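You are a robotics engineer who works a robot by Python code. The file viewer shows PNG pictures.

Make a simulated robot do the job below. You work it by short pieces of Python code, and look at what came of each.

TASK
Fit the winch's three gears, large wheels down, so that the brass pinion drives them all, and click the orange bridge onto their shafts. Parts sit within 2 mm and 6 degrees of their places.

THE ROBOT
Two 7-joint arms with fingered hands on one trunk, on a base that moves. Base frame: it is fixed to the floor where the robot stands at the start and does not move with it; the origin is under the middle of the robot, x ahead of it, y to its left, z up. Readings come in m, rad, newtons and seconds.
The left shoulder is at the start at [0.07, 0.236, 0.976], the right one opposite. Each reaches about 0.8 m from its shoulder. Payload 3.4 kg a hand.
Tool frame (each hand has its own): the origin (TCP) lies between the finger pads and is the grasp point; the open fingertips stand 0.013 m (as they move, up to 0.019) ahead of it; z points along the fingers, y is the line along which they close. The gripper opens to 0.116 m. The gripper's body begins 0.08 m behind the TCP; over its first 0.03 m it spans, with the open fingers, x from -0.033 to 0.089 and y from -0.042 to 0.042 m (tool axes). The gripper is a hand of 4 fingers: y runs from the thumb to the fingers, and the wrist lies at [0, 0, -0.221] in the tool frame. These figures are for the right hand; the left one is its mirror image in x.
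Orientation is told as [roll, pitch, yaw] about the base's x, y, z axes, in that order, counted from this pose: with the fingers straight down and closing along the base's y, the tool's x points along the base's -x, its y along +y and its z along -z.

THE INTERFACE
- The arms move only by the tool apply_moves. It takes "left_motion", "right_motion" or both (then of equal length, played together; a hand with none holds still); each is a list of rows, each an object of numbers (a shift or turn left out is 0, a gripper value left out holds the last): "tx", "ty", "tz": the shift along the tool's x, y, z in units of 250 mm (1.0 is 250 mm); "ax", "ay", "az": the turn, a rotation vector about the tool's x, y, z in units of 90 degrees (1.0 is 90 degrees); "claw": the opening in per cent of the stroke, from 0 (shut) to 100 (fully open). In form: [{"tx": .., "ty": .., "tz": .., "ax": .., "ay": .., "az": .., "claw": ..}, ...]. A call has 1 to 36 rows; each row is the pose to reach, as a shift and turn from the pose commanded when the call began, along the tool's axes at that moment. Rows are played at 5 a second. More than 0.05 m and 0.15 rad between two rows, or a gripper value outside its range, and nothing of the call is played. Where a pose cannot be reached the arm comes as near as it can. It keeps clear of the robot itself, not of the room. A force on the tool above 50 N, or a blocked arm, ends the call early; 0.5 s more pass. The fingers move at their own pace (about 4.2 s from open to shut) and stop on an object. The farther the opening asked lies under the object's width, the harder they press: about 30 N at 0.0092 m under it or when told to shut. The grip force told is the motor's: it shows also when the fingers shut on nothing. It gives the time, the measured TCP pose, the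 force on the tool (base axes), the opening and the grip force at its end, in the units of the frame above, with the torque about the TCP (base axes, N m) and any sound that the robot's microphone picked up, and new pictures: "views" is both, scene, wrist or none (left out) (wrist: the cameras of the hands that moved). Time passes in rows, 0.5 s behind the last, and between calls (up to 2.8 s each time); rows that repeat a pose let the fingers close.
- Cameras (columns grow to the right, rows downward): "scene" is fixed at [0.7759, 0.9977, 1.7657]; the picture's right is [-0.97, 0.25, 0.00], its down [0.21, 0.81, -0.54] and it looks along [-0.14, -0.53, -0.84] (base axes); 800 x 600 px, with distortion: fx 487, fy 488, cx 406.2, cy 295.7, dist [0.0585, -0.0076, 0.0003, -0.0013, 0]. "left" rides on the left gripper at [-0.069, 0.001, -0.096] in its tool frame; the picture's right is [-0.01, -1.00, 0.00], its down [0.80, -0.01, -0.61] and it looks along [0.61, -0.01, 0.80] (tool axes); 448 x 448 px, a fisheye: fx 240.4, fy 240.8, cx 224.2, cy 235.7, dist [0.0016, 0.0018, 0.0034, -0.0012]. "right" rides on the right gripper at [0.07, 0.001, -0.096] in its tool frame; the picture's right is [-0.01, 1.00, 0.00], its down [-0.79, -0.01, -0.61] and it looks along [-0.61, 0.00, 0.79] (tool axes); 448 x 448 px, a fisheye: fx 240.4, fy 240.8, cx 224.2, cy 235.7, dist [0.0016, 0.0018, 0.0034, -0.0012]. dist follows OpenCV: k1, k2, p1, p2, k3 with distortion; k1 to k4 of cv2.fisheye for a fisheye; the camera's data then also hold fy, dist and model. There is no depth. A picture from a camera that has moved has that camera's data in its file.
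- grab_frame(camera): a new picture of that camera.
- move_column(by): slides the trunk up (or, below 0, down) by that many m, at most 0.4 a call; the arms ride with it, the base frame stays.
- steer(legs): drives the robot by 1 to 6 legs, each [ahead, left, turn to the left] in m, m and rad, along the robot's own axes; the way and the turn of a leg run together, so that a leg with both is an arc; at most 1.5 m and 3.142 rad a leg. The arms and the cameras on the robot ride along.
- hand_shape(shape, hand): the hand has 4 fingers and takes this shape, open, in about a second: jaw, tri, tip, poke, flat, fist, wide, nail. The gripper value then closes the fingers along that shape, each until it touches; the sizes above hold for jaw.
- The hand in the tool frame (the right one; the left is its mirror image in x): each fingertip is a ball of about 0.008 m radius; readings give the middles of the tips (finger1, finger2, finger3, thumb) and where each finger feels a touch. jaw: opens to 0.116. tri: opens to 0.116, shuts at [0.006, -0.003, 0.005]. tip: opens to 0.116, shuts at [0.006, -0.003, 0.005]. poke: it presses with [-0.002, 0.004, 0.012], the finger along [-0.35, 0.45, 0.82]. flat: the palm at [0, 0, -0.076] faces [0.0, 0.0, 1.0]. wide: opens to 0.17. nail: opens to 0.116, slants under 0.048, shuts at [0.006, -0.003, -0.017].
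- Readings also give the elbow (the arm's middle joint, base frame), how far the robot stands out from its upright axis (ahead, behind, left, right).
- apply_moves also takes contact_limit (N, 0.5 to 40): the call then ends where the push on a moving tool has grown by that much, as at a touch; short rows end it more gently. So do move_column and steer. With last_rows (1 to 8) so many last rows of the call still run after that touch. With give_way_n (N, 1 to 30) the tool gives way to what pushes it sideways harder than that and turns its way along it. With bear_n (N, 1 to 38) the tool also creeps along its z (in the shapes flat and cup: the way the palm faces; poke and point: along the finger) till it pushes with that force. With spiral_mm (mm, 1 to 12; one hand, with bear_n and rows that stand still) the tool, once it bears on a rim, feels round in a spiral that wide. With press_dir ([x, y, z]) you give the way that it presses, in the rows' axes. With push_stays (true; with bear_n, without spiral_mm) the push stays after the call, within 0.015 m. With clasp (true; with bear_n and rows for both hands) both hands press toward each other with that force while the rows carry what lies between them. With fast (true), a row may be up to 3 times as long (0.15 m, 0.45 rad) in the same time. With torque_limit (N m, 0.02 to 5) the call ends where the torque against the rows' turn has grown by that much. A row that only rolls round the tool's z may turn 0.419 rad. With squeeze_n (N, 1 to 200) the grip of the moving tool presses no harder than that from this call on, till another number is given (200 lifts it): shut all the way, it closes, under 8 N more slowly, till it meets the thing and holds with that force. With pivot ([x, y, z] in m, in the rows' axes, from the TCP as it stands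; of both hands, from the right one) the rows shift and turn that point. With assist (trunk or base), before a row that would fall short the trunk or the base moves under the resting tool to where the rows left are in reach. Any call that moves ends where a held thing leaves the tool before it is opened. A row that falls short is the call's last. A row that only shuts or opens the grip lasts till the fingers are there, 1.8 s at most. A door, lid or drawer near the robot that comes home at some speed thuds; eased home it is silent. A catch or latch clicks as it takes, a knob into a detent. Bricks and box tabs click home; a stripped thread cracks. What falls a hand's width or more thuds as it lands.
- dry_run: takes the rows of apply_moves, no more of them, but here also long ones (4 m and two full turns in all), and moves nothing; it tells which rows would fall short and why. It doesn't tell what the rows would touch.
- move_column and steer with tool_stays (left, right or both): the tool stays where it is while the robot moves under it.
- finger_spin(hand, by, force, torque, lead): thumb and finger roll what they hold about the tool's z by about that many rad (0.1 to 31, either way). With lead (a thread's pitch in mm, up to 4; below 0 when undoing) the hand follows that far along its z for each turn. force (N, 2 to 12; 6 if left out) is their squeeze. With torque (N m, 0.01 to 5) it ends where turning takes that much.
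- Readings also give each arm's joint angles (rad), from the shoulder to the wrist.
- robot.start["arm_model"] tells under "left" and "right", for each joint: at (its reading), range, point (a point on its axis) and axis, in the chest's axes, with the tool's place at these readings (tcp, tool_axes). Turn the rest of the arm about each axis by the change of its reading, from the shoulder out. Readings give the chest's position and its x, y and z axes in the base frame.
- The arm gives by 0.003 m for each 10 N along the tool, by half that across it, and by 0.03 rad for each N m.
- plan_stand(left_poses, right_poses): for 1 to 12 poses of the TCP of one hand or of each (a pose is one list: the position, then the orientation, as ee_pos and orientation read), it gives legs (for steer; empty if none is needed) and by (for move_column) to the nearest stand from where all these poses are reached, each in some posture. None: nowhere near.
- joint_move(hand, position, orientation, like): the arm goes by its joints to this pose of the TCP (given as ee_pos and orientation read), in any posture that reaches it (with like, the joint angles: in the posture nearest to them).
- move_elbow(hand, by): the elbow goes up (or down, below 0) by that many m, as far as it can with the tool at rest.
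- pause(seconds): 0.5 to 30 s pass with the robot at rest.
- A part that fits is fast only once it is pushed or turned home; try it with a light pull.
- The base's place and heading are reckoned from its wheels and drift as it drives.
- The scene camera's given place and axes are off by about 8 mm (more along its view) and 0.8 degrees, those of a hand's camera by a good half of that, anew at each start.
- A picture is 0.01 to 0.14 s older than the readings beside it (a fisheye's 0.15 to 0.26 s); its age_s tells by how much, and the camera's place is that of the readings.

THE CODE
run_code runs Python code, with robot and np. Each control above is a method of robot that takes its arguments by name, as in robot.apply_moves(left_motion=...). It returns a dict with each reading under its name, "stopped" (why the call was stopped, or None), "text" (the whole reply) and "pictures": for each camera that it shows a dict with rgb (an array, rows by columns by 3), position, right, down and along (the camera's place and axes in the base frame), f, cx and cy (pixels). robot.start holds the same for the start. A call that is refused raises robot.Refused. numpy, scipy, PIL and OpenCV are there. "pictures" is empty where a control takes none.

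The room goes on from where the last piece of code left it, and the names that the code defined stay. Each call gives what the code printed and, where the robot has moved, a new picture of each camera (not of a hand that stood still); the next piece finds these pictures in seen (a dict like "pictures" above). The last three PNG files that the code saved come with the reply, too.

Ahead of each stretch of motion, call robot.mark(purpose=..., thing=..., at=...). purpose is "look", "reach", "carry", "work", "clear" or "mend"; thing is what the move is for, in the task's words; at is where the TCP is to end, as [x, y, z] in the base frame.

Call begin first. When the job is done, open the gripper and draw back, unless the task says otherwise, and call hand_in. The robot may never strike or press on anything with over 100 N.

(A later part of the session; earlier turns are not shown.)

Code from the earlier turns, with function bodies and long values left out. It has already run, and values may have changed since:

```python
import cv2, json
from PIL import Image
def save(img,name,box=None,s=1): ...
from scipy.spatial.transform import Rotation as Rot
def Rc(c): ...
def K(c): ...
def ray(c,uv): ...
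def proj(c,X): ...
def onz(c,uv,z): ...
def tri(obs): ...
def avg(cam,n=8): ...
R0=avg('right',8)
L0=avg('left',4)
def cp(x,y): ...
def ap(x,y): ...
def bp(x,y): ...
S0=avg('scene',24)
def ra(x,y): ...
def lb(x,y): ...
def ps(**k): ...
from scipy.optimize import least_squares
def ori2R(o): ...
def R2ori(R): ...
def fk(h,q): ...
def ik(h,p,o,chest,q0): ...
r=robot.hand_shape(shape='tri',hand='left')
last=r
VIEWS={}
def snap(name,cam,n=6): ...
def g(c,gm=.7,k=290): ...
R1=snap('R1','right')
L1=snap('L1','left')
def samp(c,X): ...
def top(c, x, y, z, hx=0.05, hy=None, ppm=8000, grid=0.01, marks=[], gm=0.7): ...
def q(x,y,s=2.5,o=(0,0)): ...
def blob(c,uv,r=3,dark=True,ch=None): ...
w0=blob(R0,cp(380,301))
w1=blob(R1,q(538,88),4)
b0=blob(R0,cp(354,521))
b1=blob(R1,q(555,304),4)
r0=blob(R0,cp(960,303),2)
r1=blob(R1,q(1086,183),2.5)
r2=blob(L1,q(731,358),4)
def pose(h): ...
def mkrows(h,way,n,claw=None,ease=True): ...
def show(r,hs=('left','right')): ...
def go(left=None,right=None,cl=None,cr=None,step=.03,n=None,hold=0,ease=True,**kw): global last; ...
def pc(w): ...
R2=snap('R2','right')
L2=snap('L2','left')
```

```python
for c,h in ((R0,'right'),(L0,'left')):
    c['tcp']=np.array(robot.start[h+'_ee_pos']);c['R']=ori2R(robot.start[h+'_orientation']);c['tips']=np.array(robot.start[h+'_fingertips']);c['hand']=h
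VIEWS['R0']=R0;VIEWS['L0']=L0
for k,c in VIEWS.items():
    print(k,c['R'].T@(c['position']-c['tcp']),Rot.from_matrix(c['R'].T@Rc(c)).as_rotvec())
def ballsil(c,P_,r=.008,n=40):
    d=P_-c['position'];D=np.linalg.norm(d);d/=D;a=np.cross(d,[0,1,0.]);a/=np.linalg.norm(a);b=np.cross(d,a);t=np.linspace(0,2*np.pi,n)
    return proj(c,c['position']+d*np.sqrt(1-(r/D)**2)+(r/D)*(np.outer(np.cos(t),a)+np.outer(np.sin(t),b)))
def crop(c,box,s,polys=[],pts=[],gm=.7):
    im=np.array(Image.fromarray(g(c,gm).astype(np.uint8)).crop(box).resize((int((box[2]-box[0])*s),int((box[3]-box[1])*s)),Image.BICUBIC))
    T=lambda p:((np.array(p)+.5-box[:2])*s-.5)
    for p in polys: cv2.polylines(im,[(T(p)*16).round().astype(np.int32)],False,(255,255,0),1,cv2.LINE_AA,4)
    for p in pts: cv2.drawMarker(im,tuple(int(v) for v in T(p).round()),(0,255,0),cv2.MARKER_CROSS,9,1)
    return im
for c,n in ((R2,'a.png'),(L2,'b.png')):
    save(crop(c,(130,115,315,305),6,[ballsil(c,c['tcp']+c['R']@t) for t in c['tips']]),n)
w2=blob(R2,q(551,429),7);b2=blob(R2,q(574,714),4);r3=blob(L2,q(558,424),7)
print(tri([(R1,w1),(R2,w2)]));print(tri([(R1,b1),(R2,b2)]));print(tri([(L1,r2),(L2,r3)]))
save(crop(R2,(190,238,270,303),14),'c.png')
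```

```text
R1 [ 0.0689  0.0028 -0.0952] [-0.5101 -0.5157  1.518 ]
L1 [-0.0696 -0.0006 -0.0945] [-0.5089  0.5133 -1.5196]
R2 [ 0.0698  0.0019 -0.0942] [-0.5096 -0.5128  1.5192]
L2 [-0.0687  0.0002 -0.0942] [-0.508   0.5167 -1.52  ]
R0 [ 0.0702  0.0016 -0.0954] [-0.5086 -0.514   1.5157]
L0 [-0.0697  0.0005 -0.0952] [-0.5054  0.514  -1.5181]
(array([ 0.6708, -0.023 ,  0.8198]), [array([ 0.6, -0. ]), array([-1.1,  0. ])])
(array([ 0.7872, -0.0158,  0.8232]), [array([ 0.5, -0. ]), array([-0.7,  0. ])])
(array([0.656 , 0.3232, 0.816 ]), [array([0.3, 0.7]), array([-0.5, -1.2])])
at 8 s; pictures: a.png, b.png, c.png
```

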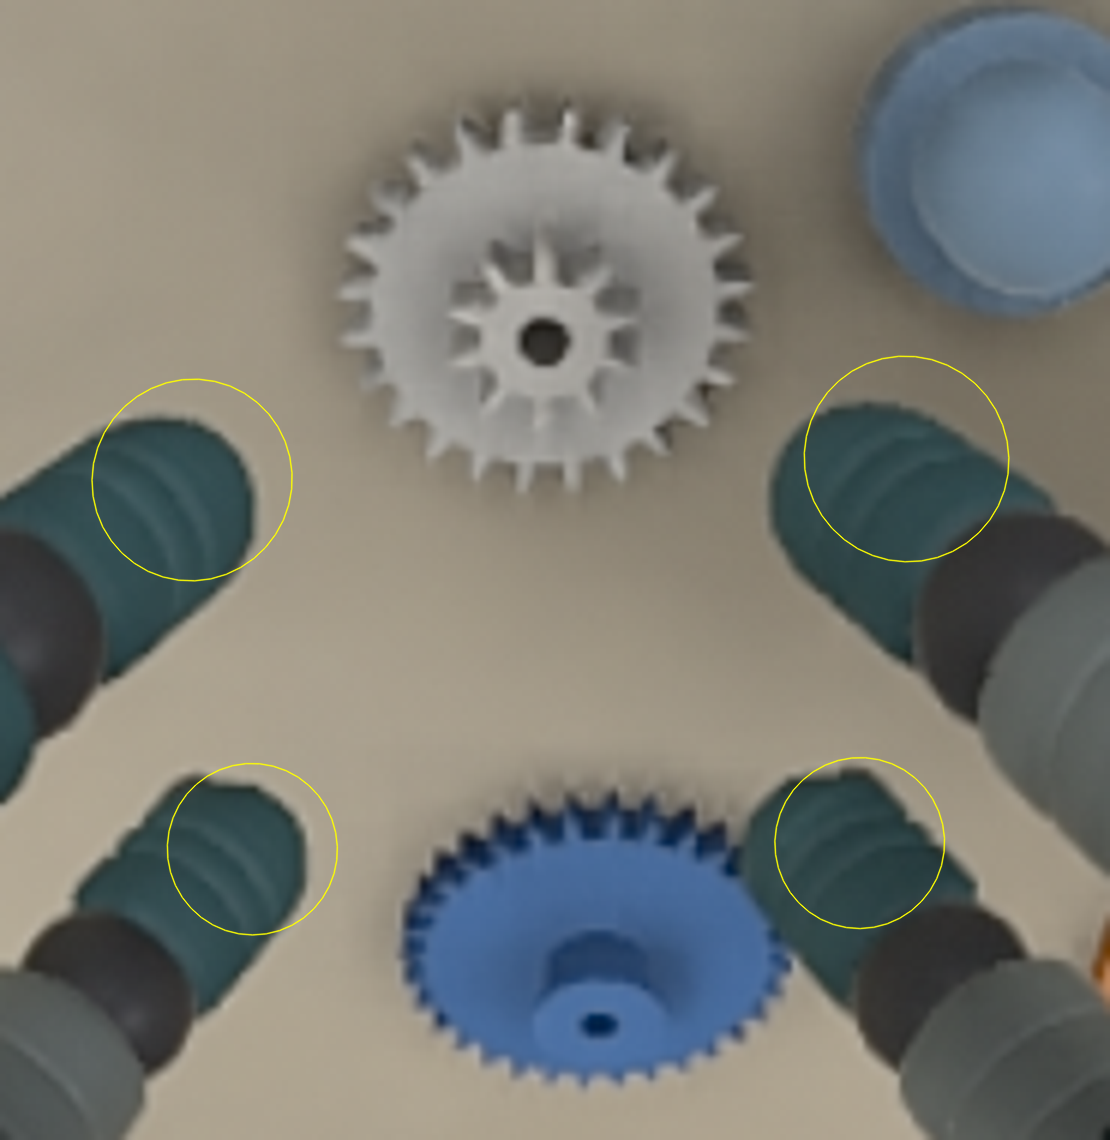

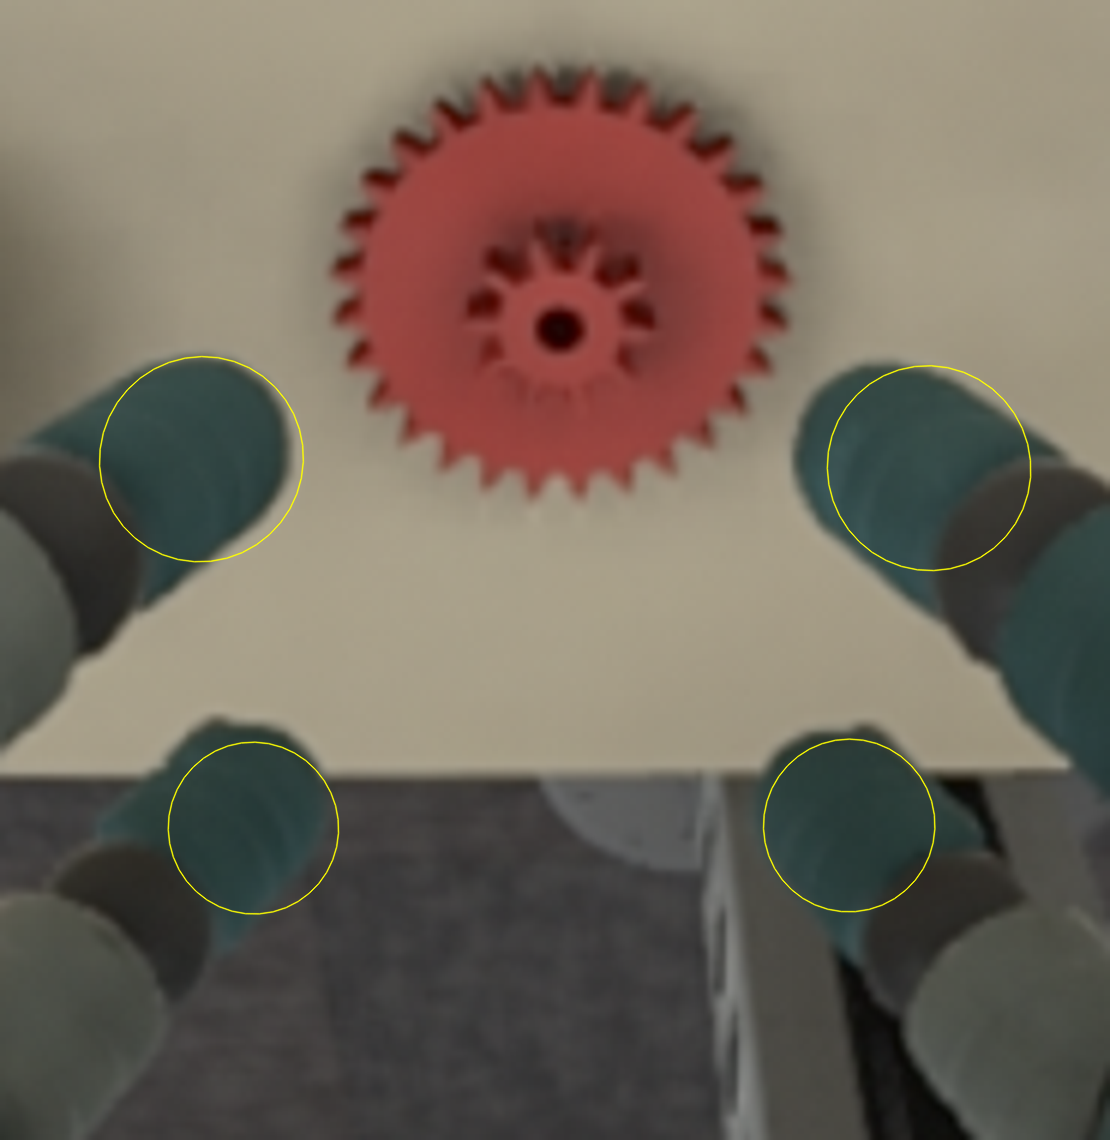

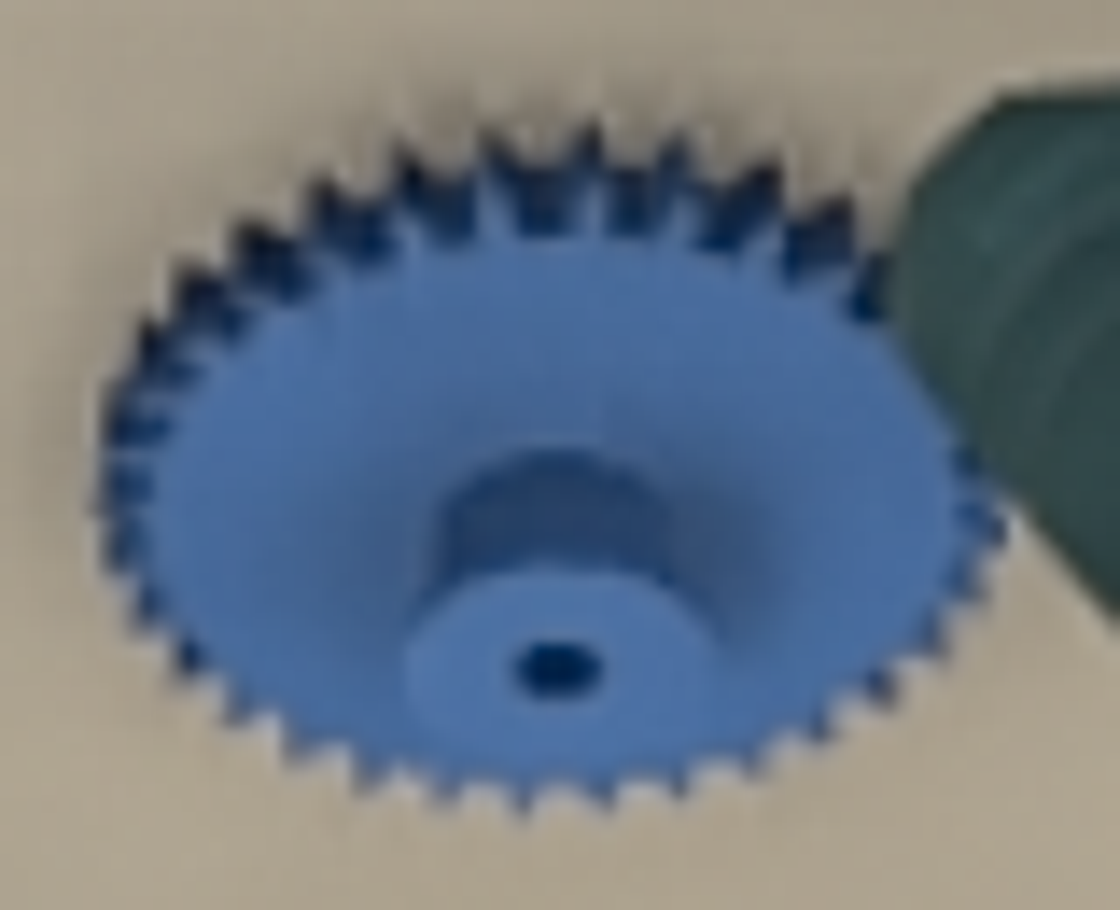

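```python
def feat(c,X,r=.005,dark=True,ch=None):
    # centroid on the rectified plane through X -> pixel
    X=np.array(X,float);d=np.linspace(-r,r,61);U,V=np.meshgrid(d,d,indexing='ij');m=U**2+V**2<=r*r;ring=m&(U**2+V**2>=(.8*r)**2)
    for _ in range(8):
        p=samp(c,np.stack([U+X[0],V+X[1],U*0+X[2]],-1));p=p.mean(2) if ch is None else p[...,ch]
        if dark:p=-p
        b=np.median(p[ring]);A=p[m].max()-b;w=np.clip(p-b-.35*A,0,.3*A)*m
        X[:2]+=np.array([(w*U).sum(),(w*V).sum()])/w.sum()
    return proj(c,X)
save(np.hstack([top(c,.79,.03,.805,.2,.3,ppm=1300,grid=.05) for c in (R1,R2)]),'a.png')
save(np.hstack([top(c,.70,.35,.805,.15,.3,ppm=1300,grid=.05) for c in (L1,L2)]),'b.png')
# automatic matches
def matches(c1,c2,tol=3):
    sift=cv2.SIFT_create(contrastThreshold=.008,enable_precise_upscale=True);out=[]
    ks=[]
    for c in (c1,c2):
        im=cv2.resize(cv2.cvtColor(g(c).astype(np.uint8),cv2.COLOR_RGB2GRAY),None,fx=2,fy=2,interpolation=cv2.INTER_CUBIC)
        k,d=sift.detectAndCompute(im,None);ks.append(((np.array([p.pt for p in k])+.5)/2-.5,d))
    for m,n_ in cv2.BFMatcher().knnMatch(ks[0][1],ks[1][1],k=2):
        if m.distance<.8*n_.distance:
            a,b=ks[0][0][m.queryIdx],ks[1][0][m.trainIdx]
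            if np.linalg.norm(a-b)<3: continue
            X,e=tri([(c1,a),(c2,b)])
            if np.abs(e).max()<tol and -.2<X[2]<1.1: out.append((a,b,X))
    return out
for a,b in ((R1,R2),(L1,L2),(R0,R2),(R0,R1),(L0,L1)):
    M=matches(a,b);print(len(M))
```

```text
39
138
99
48
132
at 8 s; pictures: a.png, b.png
```

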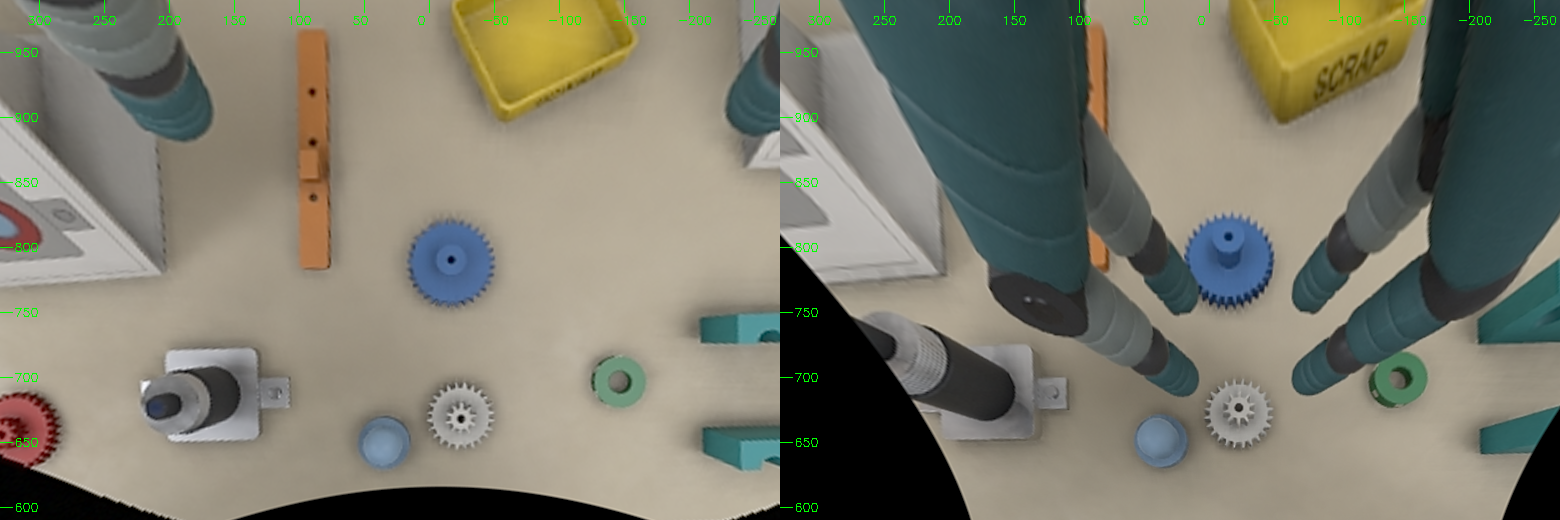

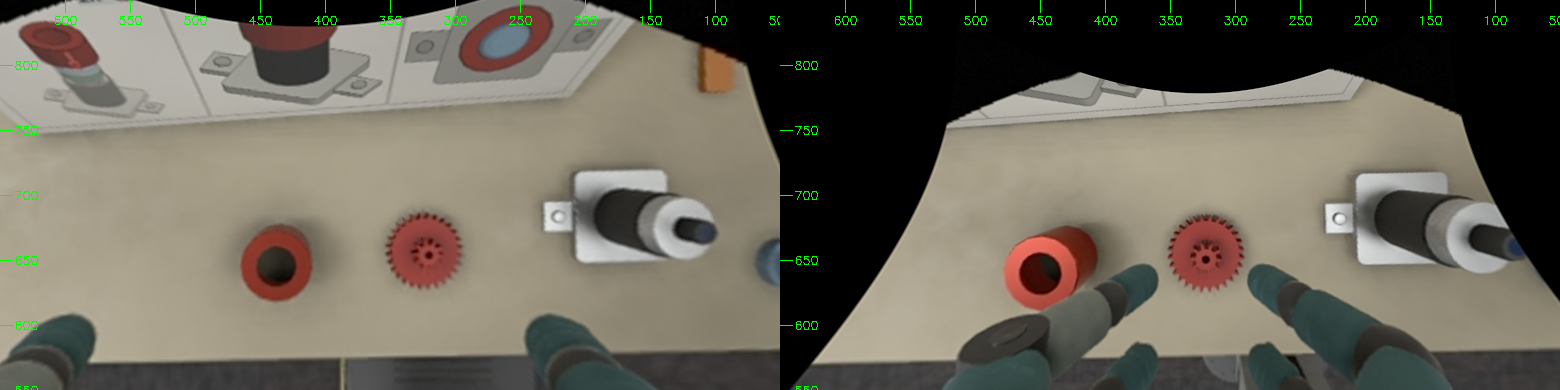

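```python
CAL={'right':np.zeros(6),'left':np.zeros(6)}  # rotvec, shift in camera axes
def cor(c,cal=None,dv=None):
    cal=CAL[c['hand']] if cal is None else cal
    R=Rc(c);U,_,Vt=np.linalg.svd(R);R=U@Vt;p=c['position']+R@cal[3:];R=R@Rot.from_rotvec(cal[:3]).as_matrix()
    if dv is not None: R=Rot.from_rotvec(dv[:3]).as_matrix()@R;p=p+dv[3:]
    d=dict(c);d['position']=p;d['right'],d['down'],d['along']=R.T;return d
def epi(c1,c2,A,B):
    d1=ray(c1,A);d2=ray(c2,B);t=c2['position']-c1['position'];t/=np.linalg.norm(t)
    n1=np.cross(t,d1);n2=np.cross(t,d2)
    return (n1*d2).sum(1)/np.sqrt((n1**2).sum(1)+(n2**2).sum(1))*240
MT={}
def addpair(a,b,extra=[]):
    M=matches(VIEWS[a],VIEWS[b])
    M=[m for m in M if np.linalg.norm(m[2]-VIEWS[a]['position'])>.14 and np.linalg.norm(m[2]-VIEWS[b]['position'])>.14 and not(.1<m[2][2]<.3)]
    MT[a,b]=(np.array([m[0] for m in M]+[e[0] for e in extra]*4),np.array([m[1] for m in M]+[e[1] for e in extra]*4))
addpair('R1','R2',[(w1,w2),(b1,b2)]);addpair('R0','R2',[(w0,w2),(b0,b2)]);addpair('R0','R1',[(w0,w1),(b0,b1)]);addpair('L1','L2',[(r2,r3)]);addpair('L0','L1')
STAND={'R0':0,'L0':0,'R1':1,'R2':1,'L1':1,'L2':1}
def ba(sp=.0004,sr=.0015):
    names=sorted({n for k in MT for n in k});ns=max(STAND.values())+1
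    def un(x):
        cal={'right':np.r_[x[0:3],CAL['right'][3:]],'left':np.r_[x[3:6],CAL['left'][3:]]};st=x[6:6+3*ns].reshape(-1,3);dv=x[6+3*ns:].reshape(-1,6);C={}
        for n,d in zip(names,dv):
            c=VIEWS[n];s=st[STAND[n]];d=d+np.r_[0,0,s[2],np.r_[s[:2],0]+np.cross([0,0,s[2]],c['position']-[.2,.1,0])]
            C[n]=cor(c,cal[c['hand']],d)
        return cal,st,dv,C
    def f(x):
        cal,st,dv,C=un(x)
        e=np.concatenate([epi(C[a],C[b],*MT[a,b]) for a,b in MT])/.25
        e=np.sign(e)*np.sqrt(2*np.log1p(e*e/2))
        return np.r_[e,x[:6]/.008,(st/[.003,.003,.004]).ravel(),(dv/([sr]*3+[sp]*3)).ravel()]
    s=least_squares(f,np.zeros(6+3*ns+6*len(names)),x_scale=.001)
    cal,st,dv,C=un(s.x);sd=np.sqrt(np.diag(np.linalg.inv(s.jac.T@s.jac)))
    print('cal',s.x[:6],'sd',sd[:6]);print(st)
    for n,d in zip(names,dv):print(n,d)
    for a,b in MT: print(a,b,len(MT[a,b][0]),np.median(np.abs(epi(C[a],C[b],*MT[a,b]))).round(3))
    return cal,C
cal,C=ba()
print(tri([(C['R0'],w0),(C['R1'],w1),(C['R2'],w2)]));print(tri([(C['R0'],b0),(C['R1'],b1),(C['R2'],b2)]));print(tri([(C['L1'],r2),(C['L2'],r3)]),tri([(C['R0'],r0),(C['R1'],r1)]))
```

```text
cal [ 0.0005  0.0007  0.0052 -0.0035 -0.0055  0.0055] sd [0.0025 0.0052 0.0033 0.0043 0.0042 0.0047]
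[[ 0.0002 -0.0004  0.0008]
 [-0.0002  0.0004 -0.0008]]
L0 [ 0.0019  0.002  -0.0001 -0.      0.      0.0002]
L1 [-0.0013 -0.0004  0.0007 -0.0004 -0.0001 -0.0001]
L2 [-0.0006 -0.0015 -0.0009  0.0004  0.0001 -0.0001]
R0 [ 0.0005 -0.0008  0.0001  0.     -0.      0.0002]
R1 [ 0.0008 -0.0001 -0.0004 -0.0002 -0.     -0.    ]
R2 [-0.0012  0.0009  0.0001  0.0002  0.0001 -0.0001]
R1 R2 47 0.301
R0 R2 105 0.124
R0 R1 55 0.196
L1 L2 133 0.154
L0 L1 128 0.154
(array([ 0.6703, -0.0221,  0.82  ]), [array([ 0., -0.]), array([-0.,  0.]), array([-0.,  0.])])
(array([ 0.7866, -0.0153,  0.823 ]), [array([-0.,  0.]), array([ 0., -0.]), array([ 0.1, -0. ])])
(array([0.6547, 0.3235, 0.8148]), [array([0., 0.]), array([-0., -0.])]) (array([0.6595, 0.3191, 0.8184]), [array([0., 0.]), array([-0.,  0.])])
at 8 s; pictures: none, as the robot has not moved
```

```python
CAL['right']=np.r_[cal['right'][:3],.0026,-.002,-.001];CAL['left']=np.r_[cal['left'][:3],.002,.0009,-.001]
def ringsig(c,x,y,z,r,n=720,w=(1/3,1/3,1/3)):
    t=np.arange(n)*2*np.pi/n;r=np.atleast_1d(r)
    X=np.stack([x+np.outer(r,np.cos(t)),y+np.outer(r,np.sin(t)),np.full((len(r),n),z)],-1)
    return t,(samp(c,X)@np.array(w)).mean(0)
def teeth(c,x,y,z,r,w,Ns,span=.003,mask=None):
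    from scipy.optimize import minimize
    out=[]
    for N in Ns:
        def F(p):
            t,s=ringsig(c,p[0],p[1],z,[r-.0005,r,r+.0005],w=w)
            m=np.ones_like(t) if mask is None else mask(t).astype(float)
            s=s-(s*m).sum()/m.sum();return (s*m*np.exp(1j*N*t)).sum()/m.sum()
        best=max(((abs(F([x+a,y+b])),x+a,y+b) for a in np.linspace(-span,span,7) for b in np.linspace(-span,span,7)))
        s=minimize(lambda p:-abs(F(p/1000)),np.array(best[1:])*1000,method='Nelder-Mead',options=dict(xatol=.01,initial_simplex=np.array(best[1:])*1000+np.array([[0,0],[.3,0],[0,.3]])))
        out.append((round(-s.fun,2),N,s.x/1000,round(np.degrees(np.angle(F(s.x/1000)))/N,2)))
    return sorted(out,key=lambda a:-a[0])[:2]
cR2=cor(R2);cR1=cor(R1);cL2=cor(L2);cL1=cor(L1)
W=tri([(cR1,w1),(cR2,w2)])[0];B=tri([(cR1,b1),(cR2,b2)])[0];Rd=tri([(cL1,r2),(cL2,r3)])[0];print(W,B,Rd)
for c in (cR1,cR2):
    print('white',teeth(c,W[0],W[1],.806,.0235,(0,0,1),range(22,27)))
    print('white s',teeth(c,W[0],W[1],W[2],.0095,(0,0,1),range(9,12),.001))
    print('blue',teeth(c,B[0],B[1],.806,.031,(0,0,1),range(30,38)))
for c in (cL1,cL2):
    print('red',teeth(c,Rd[0],Rd[1],.804,.0275,(1,-.5,0),range(27,33)))
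    print('red s',teeth(c,Rd[0],Rd[1],Rd[2]-.003,.009,(1,0,0),range(8,12),.001))
print('pin',teeth(S0,.7027,.8303,.815,.0115,(1,0,-.7),range(10,15)))
save(np.hstack([top(cR2,W[0],W[1],.806,.035,ppm=9000),top(cL2,Rd[0],Rd[1],.804,.035,ppm=9000)]),'a.png')
save(top(S0,.68,.79,.812,.06,.11,ppm=6000),'b.png')
save(crop(L1,(0,105,70,185),12),'c.png')
```

```text
[ 0.6684 -0.0195  0.8195] [ 0.7848 -0.0127  0.8228] [0.6542 0.3217 0.8156]
white [(np.float64(18.93), 24, array([ 0.6678, -0.0199]), np.float64(7.19)), (np.float64(11.65), 23, array([ 0.669, -0.019]), np.float64(5.8))]
white s [(np.float64(16.36), 10, array([ 0.6682, -0.0198]), np.float64(-3.71)), (np.float64(11.33), 9, array([ 0.6696, -0.0196]), np.float64(-5.03))]
blue [(np.float64(3.25), 31, array([ 0.7856, -0.0134]), np.float64(2.53)), (np.float64(3.2), 30, array([ 0.7856, -0.0149]), np.float64(-5.76))]
white [(np.float64(14.85), 24, array([ 0.6696, -0.0195]), np.float64(7.41)), (np.float64(9.26), 23, array([ 0.6684, -0.0206]), np.float64(-2.07))]
white s [(np.float64(11.94), 10, array([ 0.6684, -0.0196]), np.float64(-2.83)), (np.float64(10.06), 9, array([ 0.6669, -0.0196]), np.float64(17.04))]
blue [(np.float64(6.32), 31, array([ 0.7879, -0.0127]), np.float64(1.35)), (np.float64(5.66), 30, array([ 0.7881, -0.0141]), np.float64(4.5))]
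red [(np.float64(3.41), 27, array([0.6544, 0.3219]), np.float64(4.79)), (np.float64(2.65), 28, array([0.6535, 0.3211]), np.float64(5.9))]
red s [(np.float64(5.57), 9, array([0.6547, 0.3218]), np.float64(12.63)), (np.float64(5.07), 10, array([0.6536, 0.3212]), np.float64(14.04))]
red [(np.float64(6.4), 28, array([0.6529, 0.3215]), np.float64(5.76)), (np.float64(5.81), 27, array([0.6541, 0.3214]), np.float64(6.16))]
red s [(np.float64(9.07), 9, array([0.6538, 0.3213]), np.float64(17.19)), (np.float64(8.86), 10, array([0.6525, 0.3215]), np.float64(14.77))]
pin [(np.float64(2.49), 11, array([0.7003, 0.8296]), np.float64(0.34)), (np.float64(2.32), 10, array([0.7022, 0.8294]), np.float64(0.5))]
at 8 s; pictures: a.png, b.png, c.png
```

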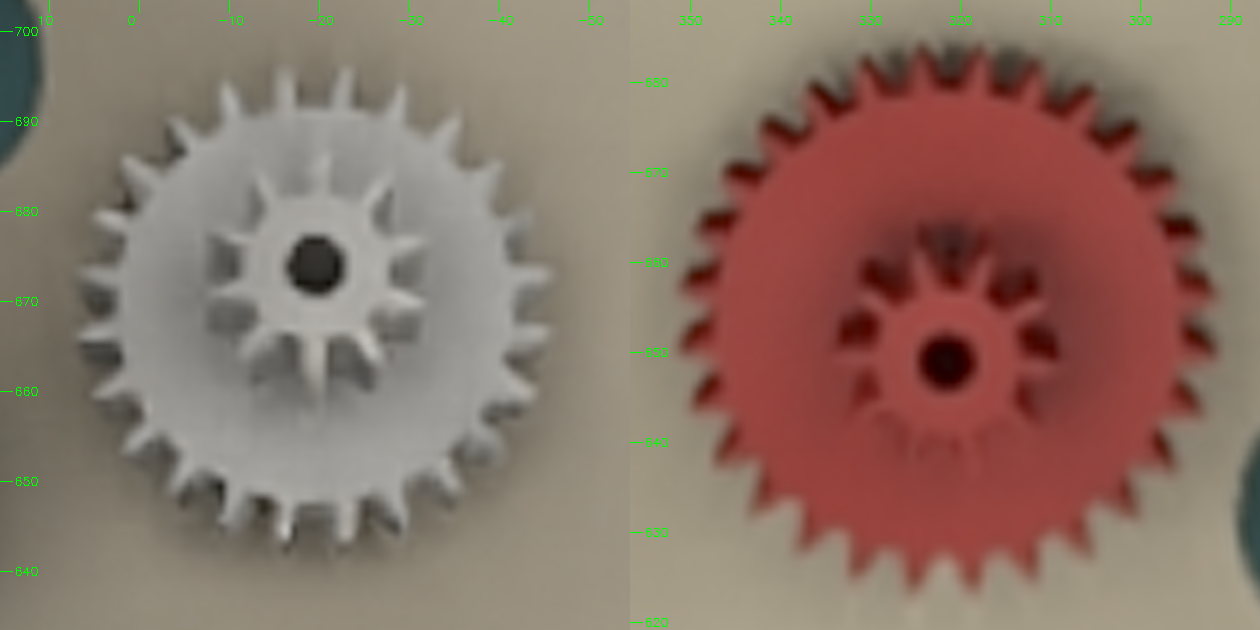

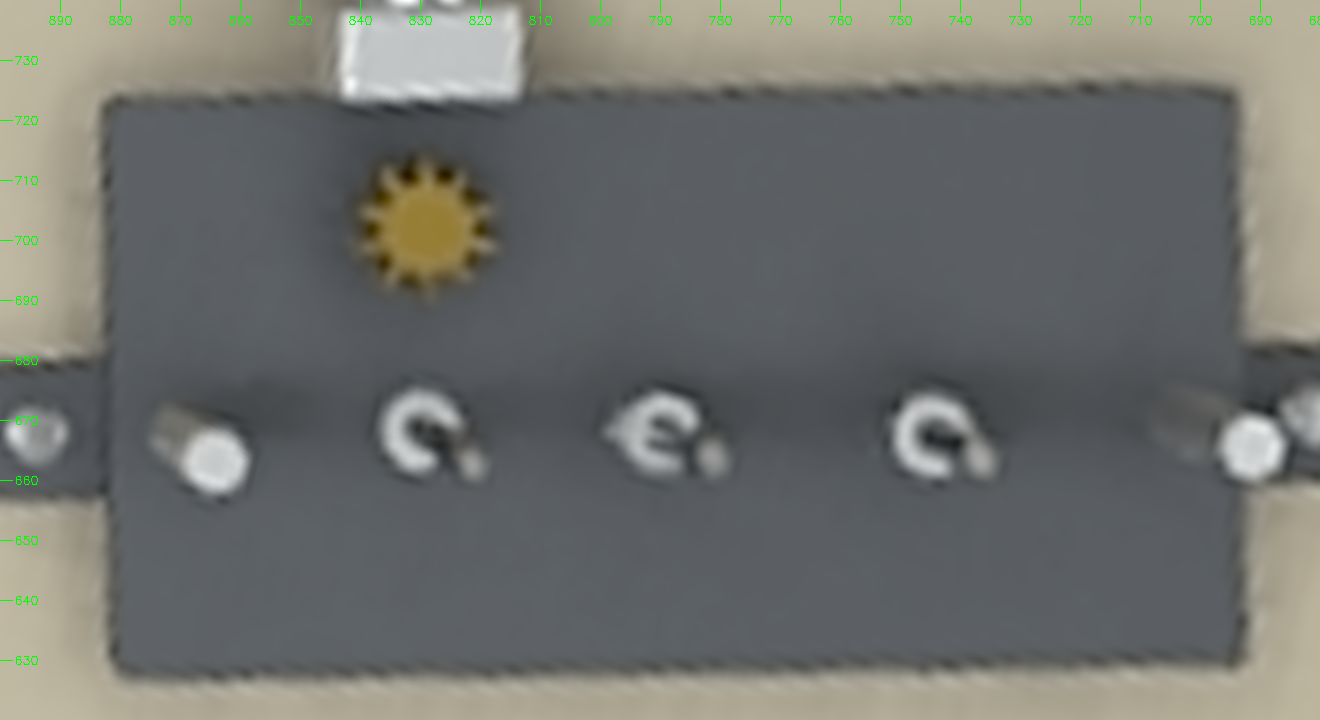

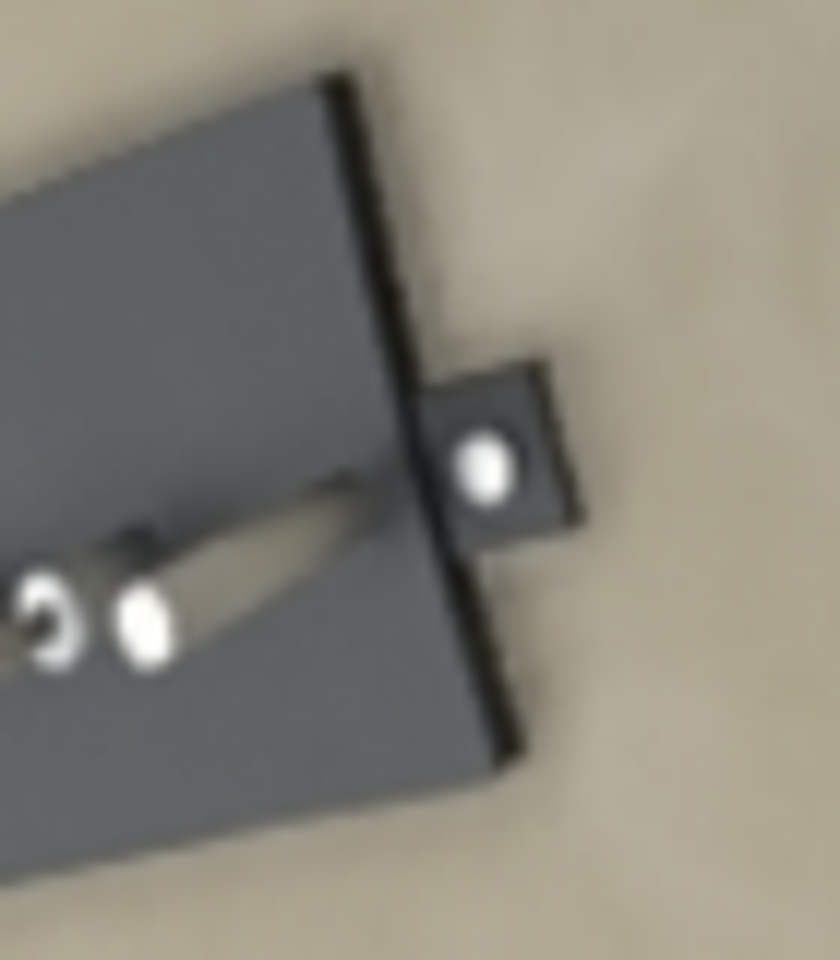

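```python
D=np.pi/180
robot.mark(purpose='reach',thing='white gear (right hand) and red gear (left hand)',at=[0.668,-0.0195,0.812])
go(right=[([.6684,-.0195,.832],[0,0,-60*D])],left=[([.6545,.3217,.830],[0,0,31.5*D])],cl=pc(.062),cr=pc(.052),n=11,hold=1)
R3=snap('R3','right');L3=snap('L3','left')
cR3=cor(R3);cL3=cor(L3)
w3=feat(cR3,W,.006);r4=feat(cL3,Rd,.006)
print(tri([(cR1,w1),(cR2,w2),(cR3,w3)]),tri([(cL1,r2),(cL2,r3),(cL3,r4)]))
for c,n in ((cR3,'a.png'),(cL3,'b.png')):
    save(crop(c,(120,115,325,305),5,[ballsil(c,c['tcp']+c['R']@t) for t in c['tips']]),n)
```

```text
time_s: 10.3
left_ee_pos: [0.6556, 0.3208, 0.8292]
left_orientation: [-0.005, 0.002, 0.551]
left_force: [-0.5, 0.9, 0.6]
left_moment: [0.05, -0.02, 0.01]
left_gripper_width: 0.0615
left_finger_force: 0.0
left_fingertips: [[-0.0181, 0.0385, 0.0044], [0.0192, 0.0389, 0.005], [0.019, -0.0389, 0.0048], [-0.0189, -0.0394, 0.0051]]
left_joint angles: [2.129, 0.969, -1.95, 2.058, -1.257, 1.506, -0.003]
right_ee_pos: [0.6671, -0.0199, 0.8316]
right_orientation: [0.003, 0.003, -1.05]
right_force: [-0.2, -0.2, 0.1]
right_moment: [0.02, 0.05, 0.01]
right_gripper_width: 0.0509
right_finger_force: 0.1
right_fingertips: [[0.0194, 0.0343, 0.005], [-0.0187, 0.0331, 0.0053], [-0.0191, -0.0333, 0.0043], [0.0193, -0.0341, 0.0057]]
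right_joint angles: [2.18, 0.726, -2.009, 1.96, 1.981, -1.398, 0.583]
left joints allow a turn about the tool's z of: [2.967, -3.142]
right joints allow a turn about the tool's z of: [2.618, -3.665]
robot x, y, heading: [0.2445, 0.1195, 0.005]
chest position: [0.2476, 0.1188, 0.9755]
stopped: None
(array([ 0.6684, -0.0194,  0.8182]), [array([0.3, 0.1]), array([-0.1, -0.7]), array([0.2, 0.8])]) (array([0.6515, 0.3248, 0.8014]), [array([-5.1, -0.9]), array([-4.1, -4.3]), array([11.2, 14.3])])
at 10 s; pictures: scene, right, left, a.png, b.png
```

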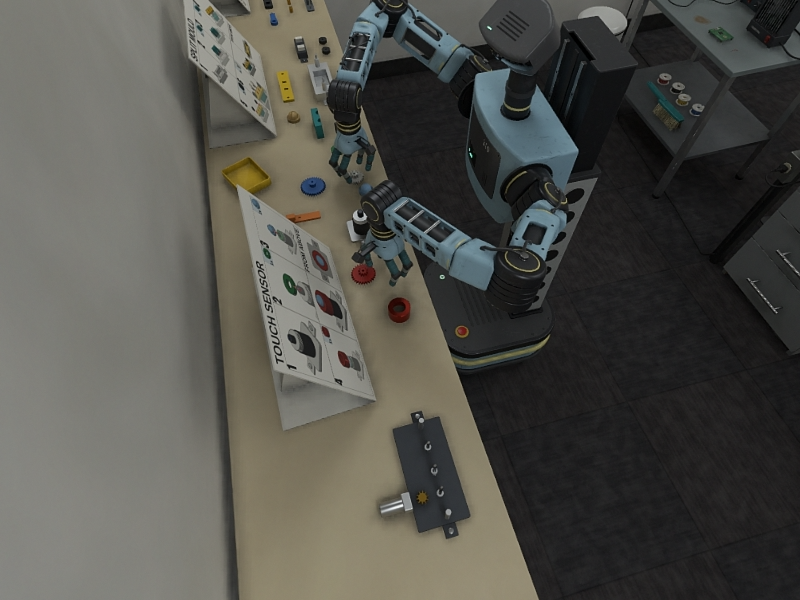

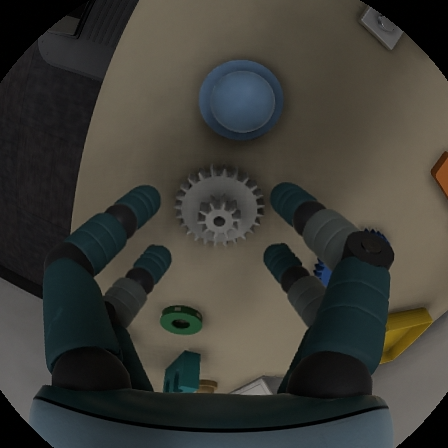

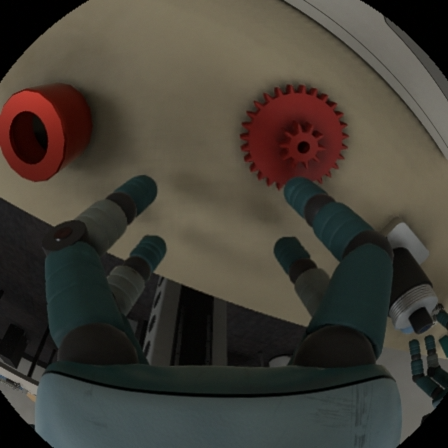

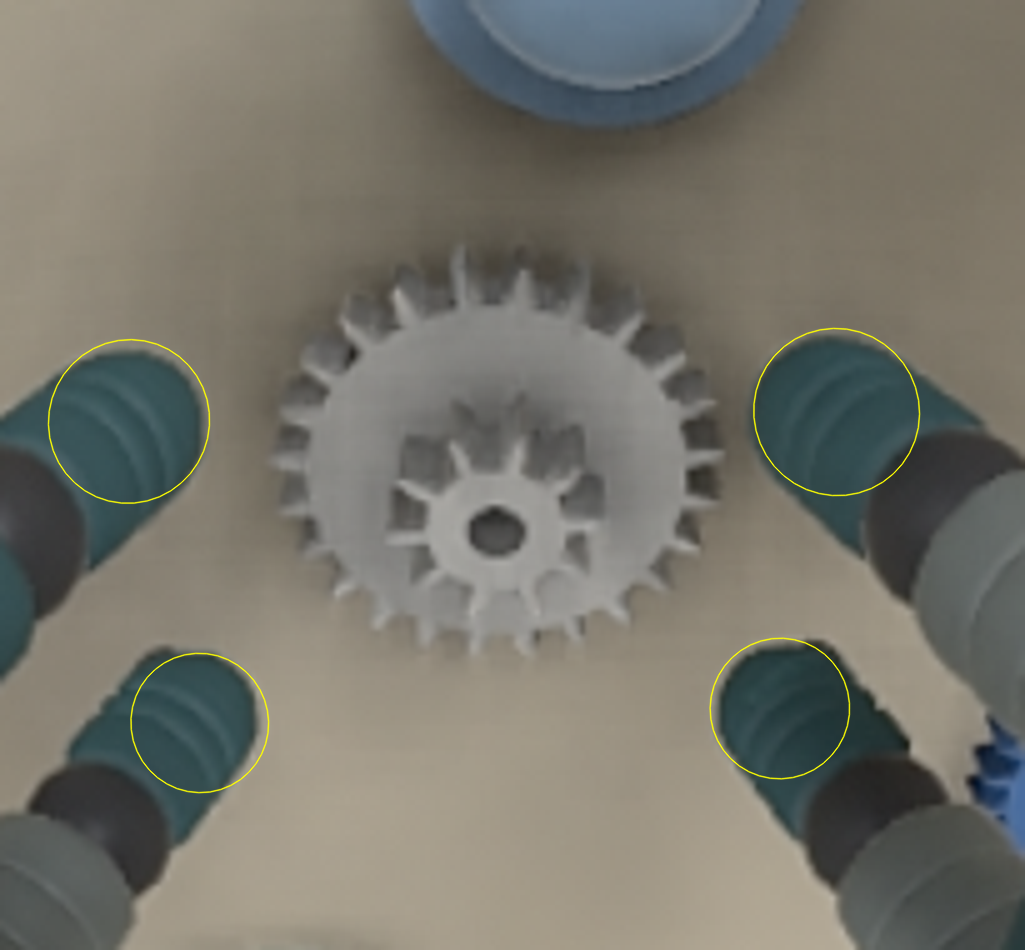

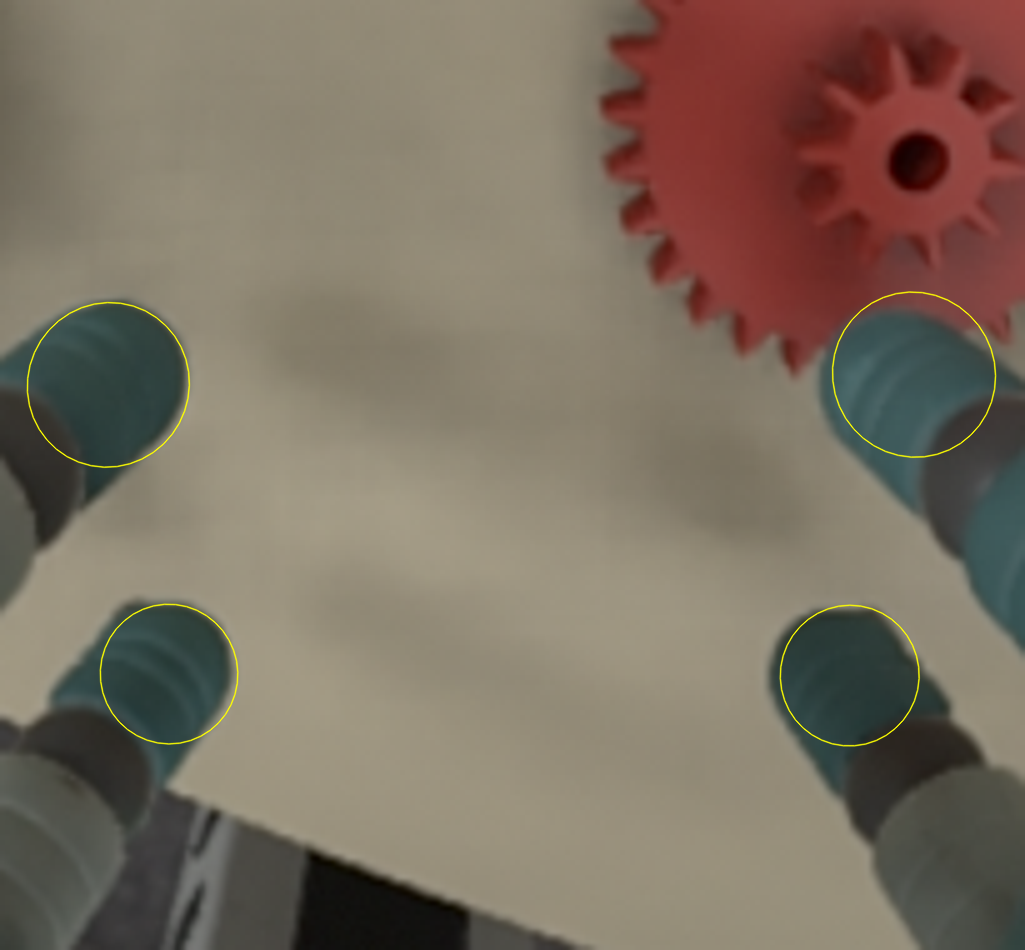

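```python
S1=snap('S1','scene',8)
r4=blob(L3,(303.5,147),9);Rn=onz(cL3,r4,.817);r4=feat(cL3,Rn,.0055);Rn=onz(cL3,r4,.817);print(Rn)
print(onz(S0,blob(S0,(385.5,270.3),2),.8166),onz(S1,blob(S1,(363,270.3),2),.8166))
print(teeth(cL3,Rn[0],Rn[1],.805,.0275,(1,-.5,0),[28],.001),teeth(cL3,Rn[0],Rn[1],.817,.0095,(1,0,0),[10],.0005))
save(np.clip(np.abs(S1['rgb']-S0['rgb'])*4,0,255),'a.png',None,1.5)
save(np.hstack([top(cL3,Rn[0],Rn[1],.805,.035,ppm=9000,marks=[(Rn[0],Rn[1],.030),(Rn[0],Rn[1],.0255)]),top(cR3,.6684,-.0194,.806,.035,ppm=9000,marks=[(.6684,-.0194,.026),(.6684,-.0194,.0215)])]),'b.png')
```

```text
[0.7085 0.3075 0.817 ]
[0.6502 0.3178 0.8166] [0.7034 0.3039 0.8166]
[(np.float64(7.78), 28, array([0.7082, 0.3069]), np.float64(4.81))] [(np.float64(8.14), 10, array([0.7084, 0.3079]), np.float64(13.78))]
at 10 s; pictures: a.png, b.png
```

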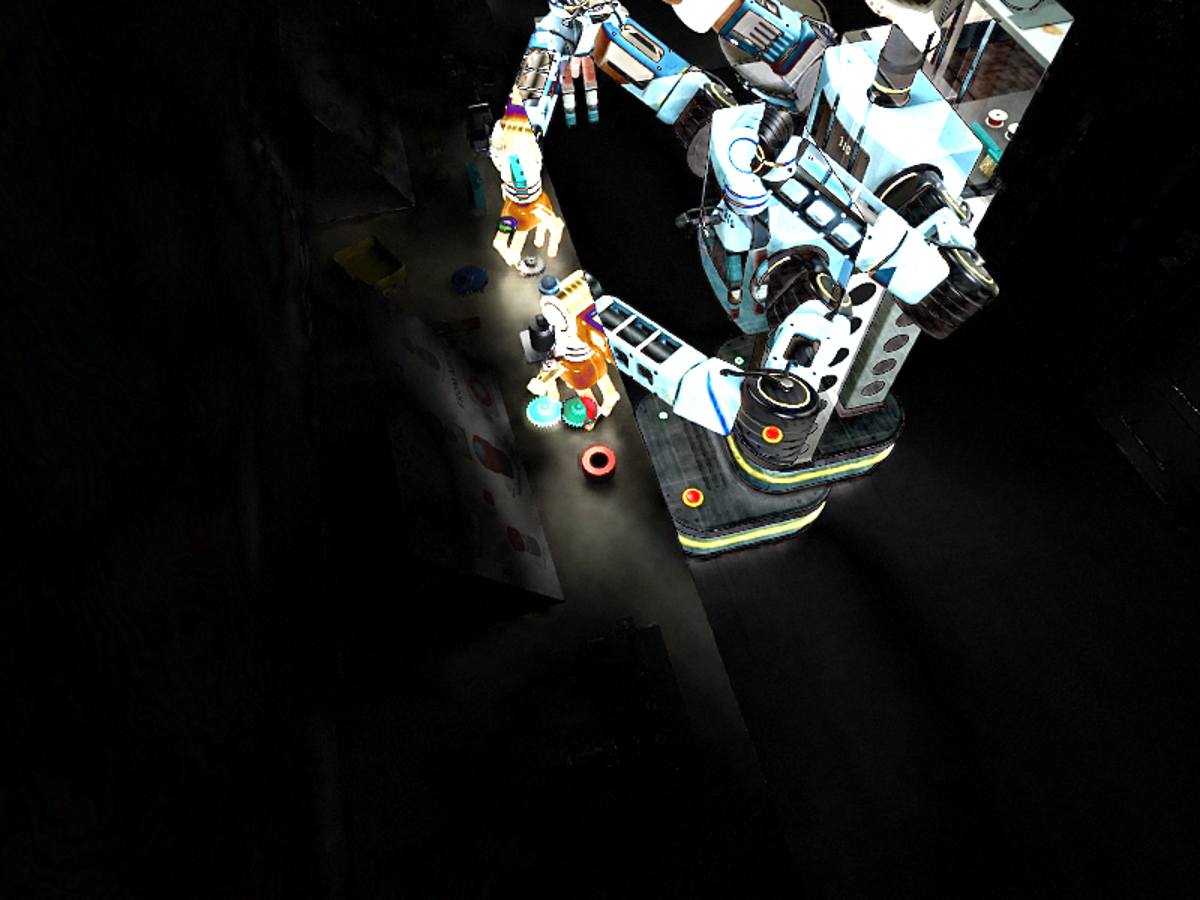

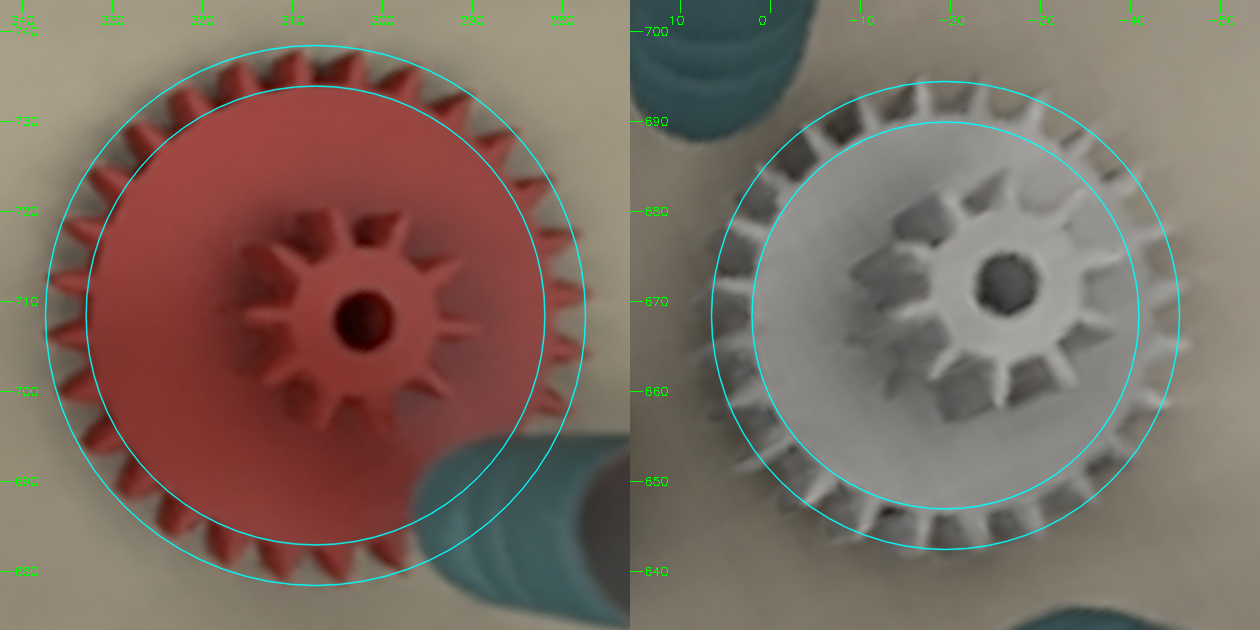

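```python
robot.mark(purpose='reach',thing='red gear at its new place (left hand), white gear (right hand)',at=[0.7085,0.3075,0.812])
go(right=[([.6684,-.0195,.818],[0,0,-60*D])],left=[([.660,.3197,.843],[0,0,33*D]),([.680,.3145,.849],[0,0,38*D]),([.704,.3087,.843],[0,0,43.4*D]),([.7085,.3075,.836],None),([.7085,.3075,.824],None)],n=7,hold=1)
R4=snap('R4','right');L4=snap('L4','left')
cR4=cor(R4);cL4=cor(L4)
w4=feat(cR4,[.6684,-.0194,.818],.0055);r5=feat(cL4,Rn,.0055)
print(tri([(cR1,w1),(cR2,w2),(cR3,w3),(cR4,w4)]),tri([(cL3,r4),(cL4,r5)]))
for c,n in ((cR4,'a.png'),(cL4,'b.png')):
    save(crop(c,(120,125,325,315),5,[ballsil(c,c['tcp']+c['R']@t) for t in c['tips']]),n)
```

```text
time_s: 12.1
left_ee_pos: [0.7073, 0.308, 0.8245]
left_orientation: [0.0, 0.0, 0.756]
left_force: [0.0, 0.1, 0.0]
left_moment: [-0.01, 0.02, 0.02]
left_gripper_width: 0.0615
left_finger_force: 0.1
left_fingertips: [[-0.0181, 0.0385, 0.0044], [0.0192, 0.0389, 0.005], [0.019, -0.0389, 0.0048], [-0.0189, -0.0394, 0.0051]]
left_joint angles: [2.063, 0.805, -1.943, 1.819, -1.253, 1.485, 0.119]
right_ee_pos: [0.6693, -0.0188, 0.8184]
right_orientation: [0.003, 0.007, -1.049]
right_force: [1.2, 0.5, 0.5]
right_moment: [0.02, -0.02, 0.0]
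right_gripper_width: 0.0509
right_finger_force: 0.0
right_fingertips: [[0.0194, 0.0343, 0.005], [-0.0187, 0.0331, 0.0053], [-0.0191, -0.0333, 0.0043], [0.0193, -0.0341, 0.0057]]
right_joint angles: [2.175, 0.712, -2.044, 1.963, 1.97, -1.358, 0.581]
left joints allow a turn about the tool's z of: [3.142, -2.967]
right joints allow a turn about the tool's z of: [2.618, -3.665]
robot x, y, heading: [0.2445, 0.1195, 0.005]
chest position: [0.248, 0.1187, 0.9748]
stopped: None
(array([ 0.6683, -0.0194,  0.8175]), [array([0.3, 0.1]), array([-0.1, -1.2]), array([-0. ,  0.1]), array([0.8, 1.3])]) (array([0.7082, 0.3055, 0.8112]), [array([-0.9, -0.8]), array([0.7, 0.8])])
at 12 s; pictures: scene, right, left, a.png, b.png
```

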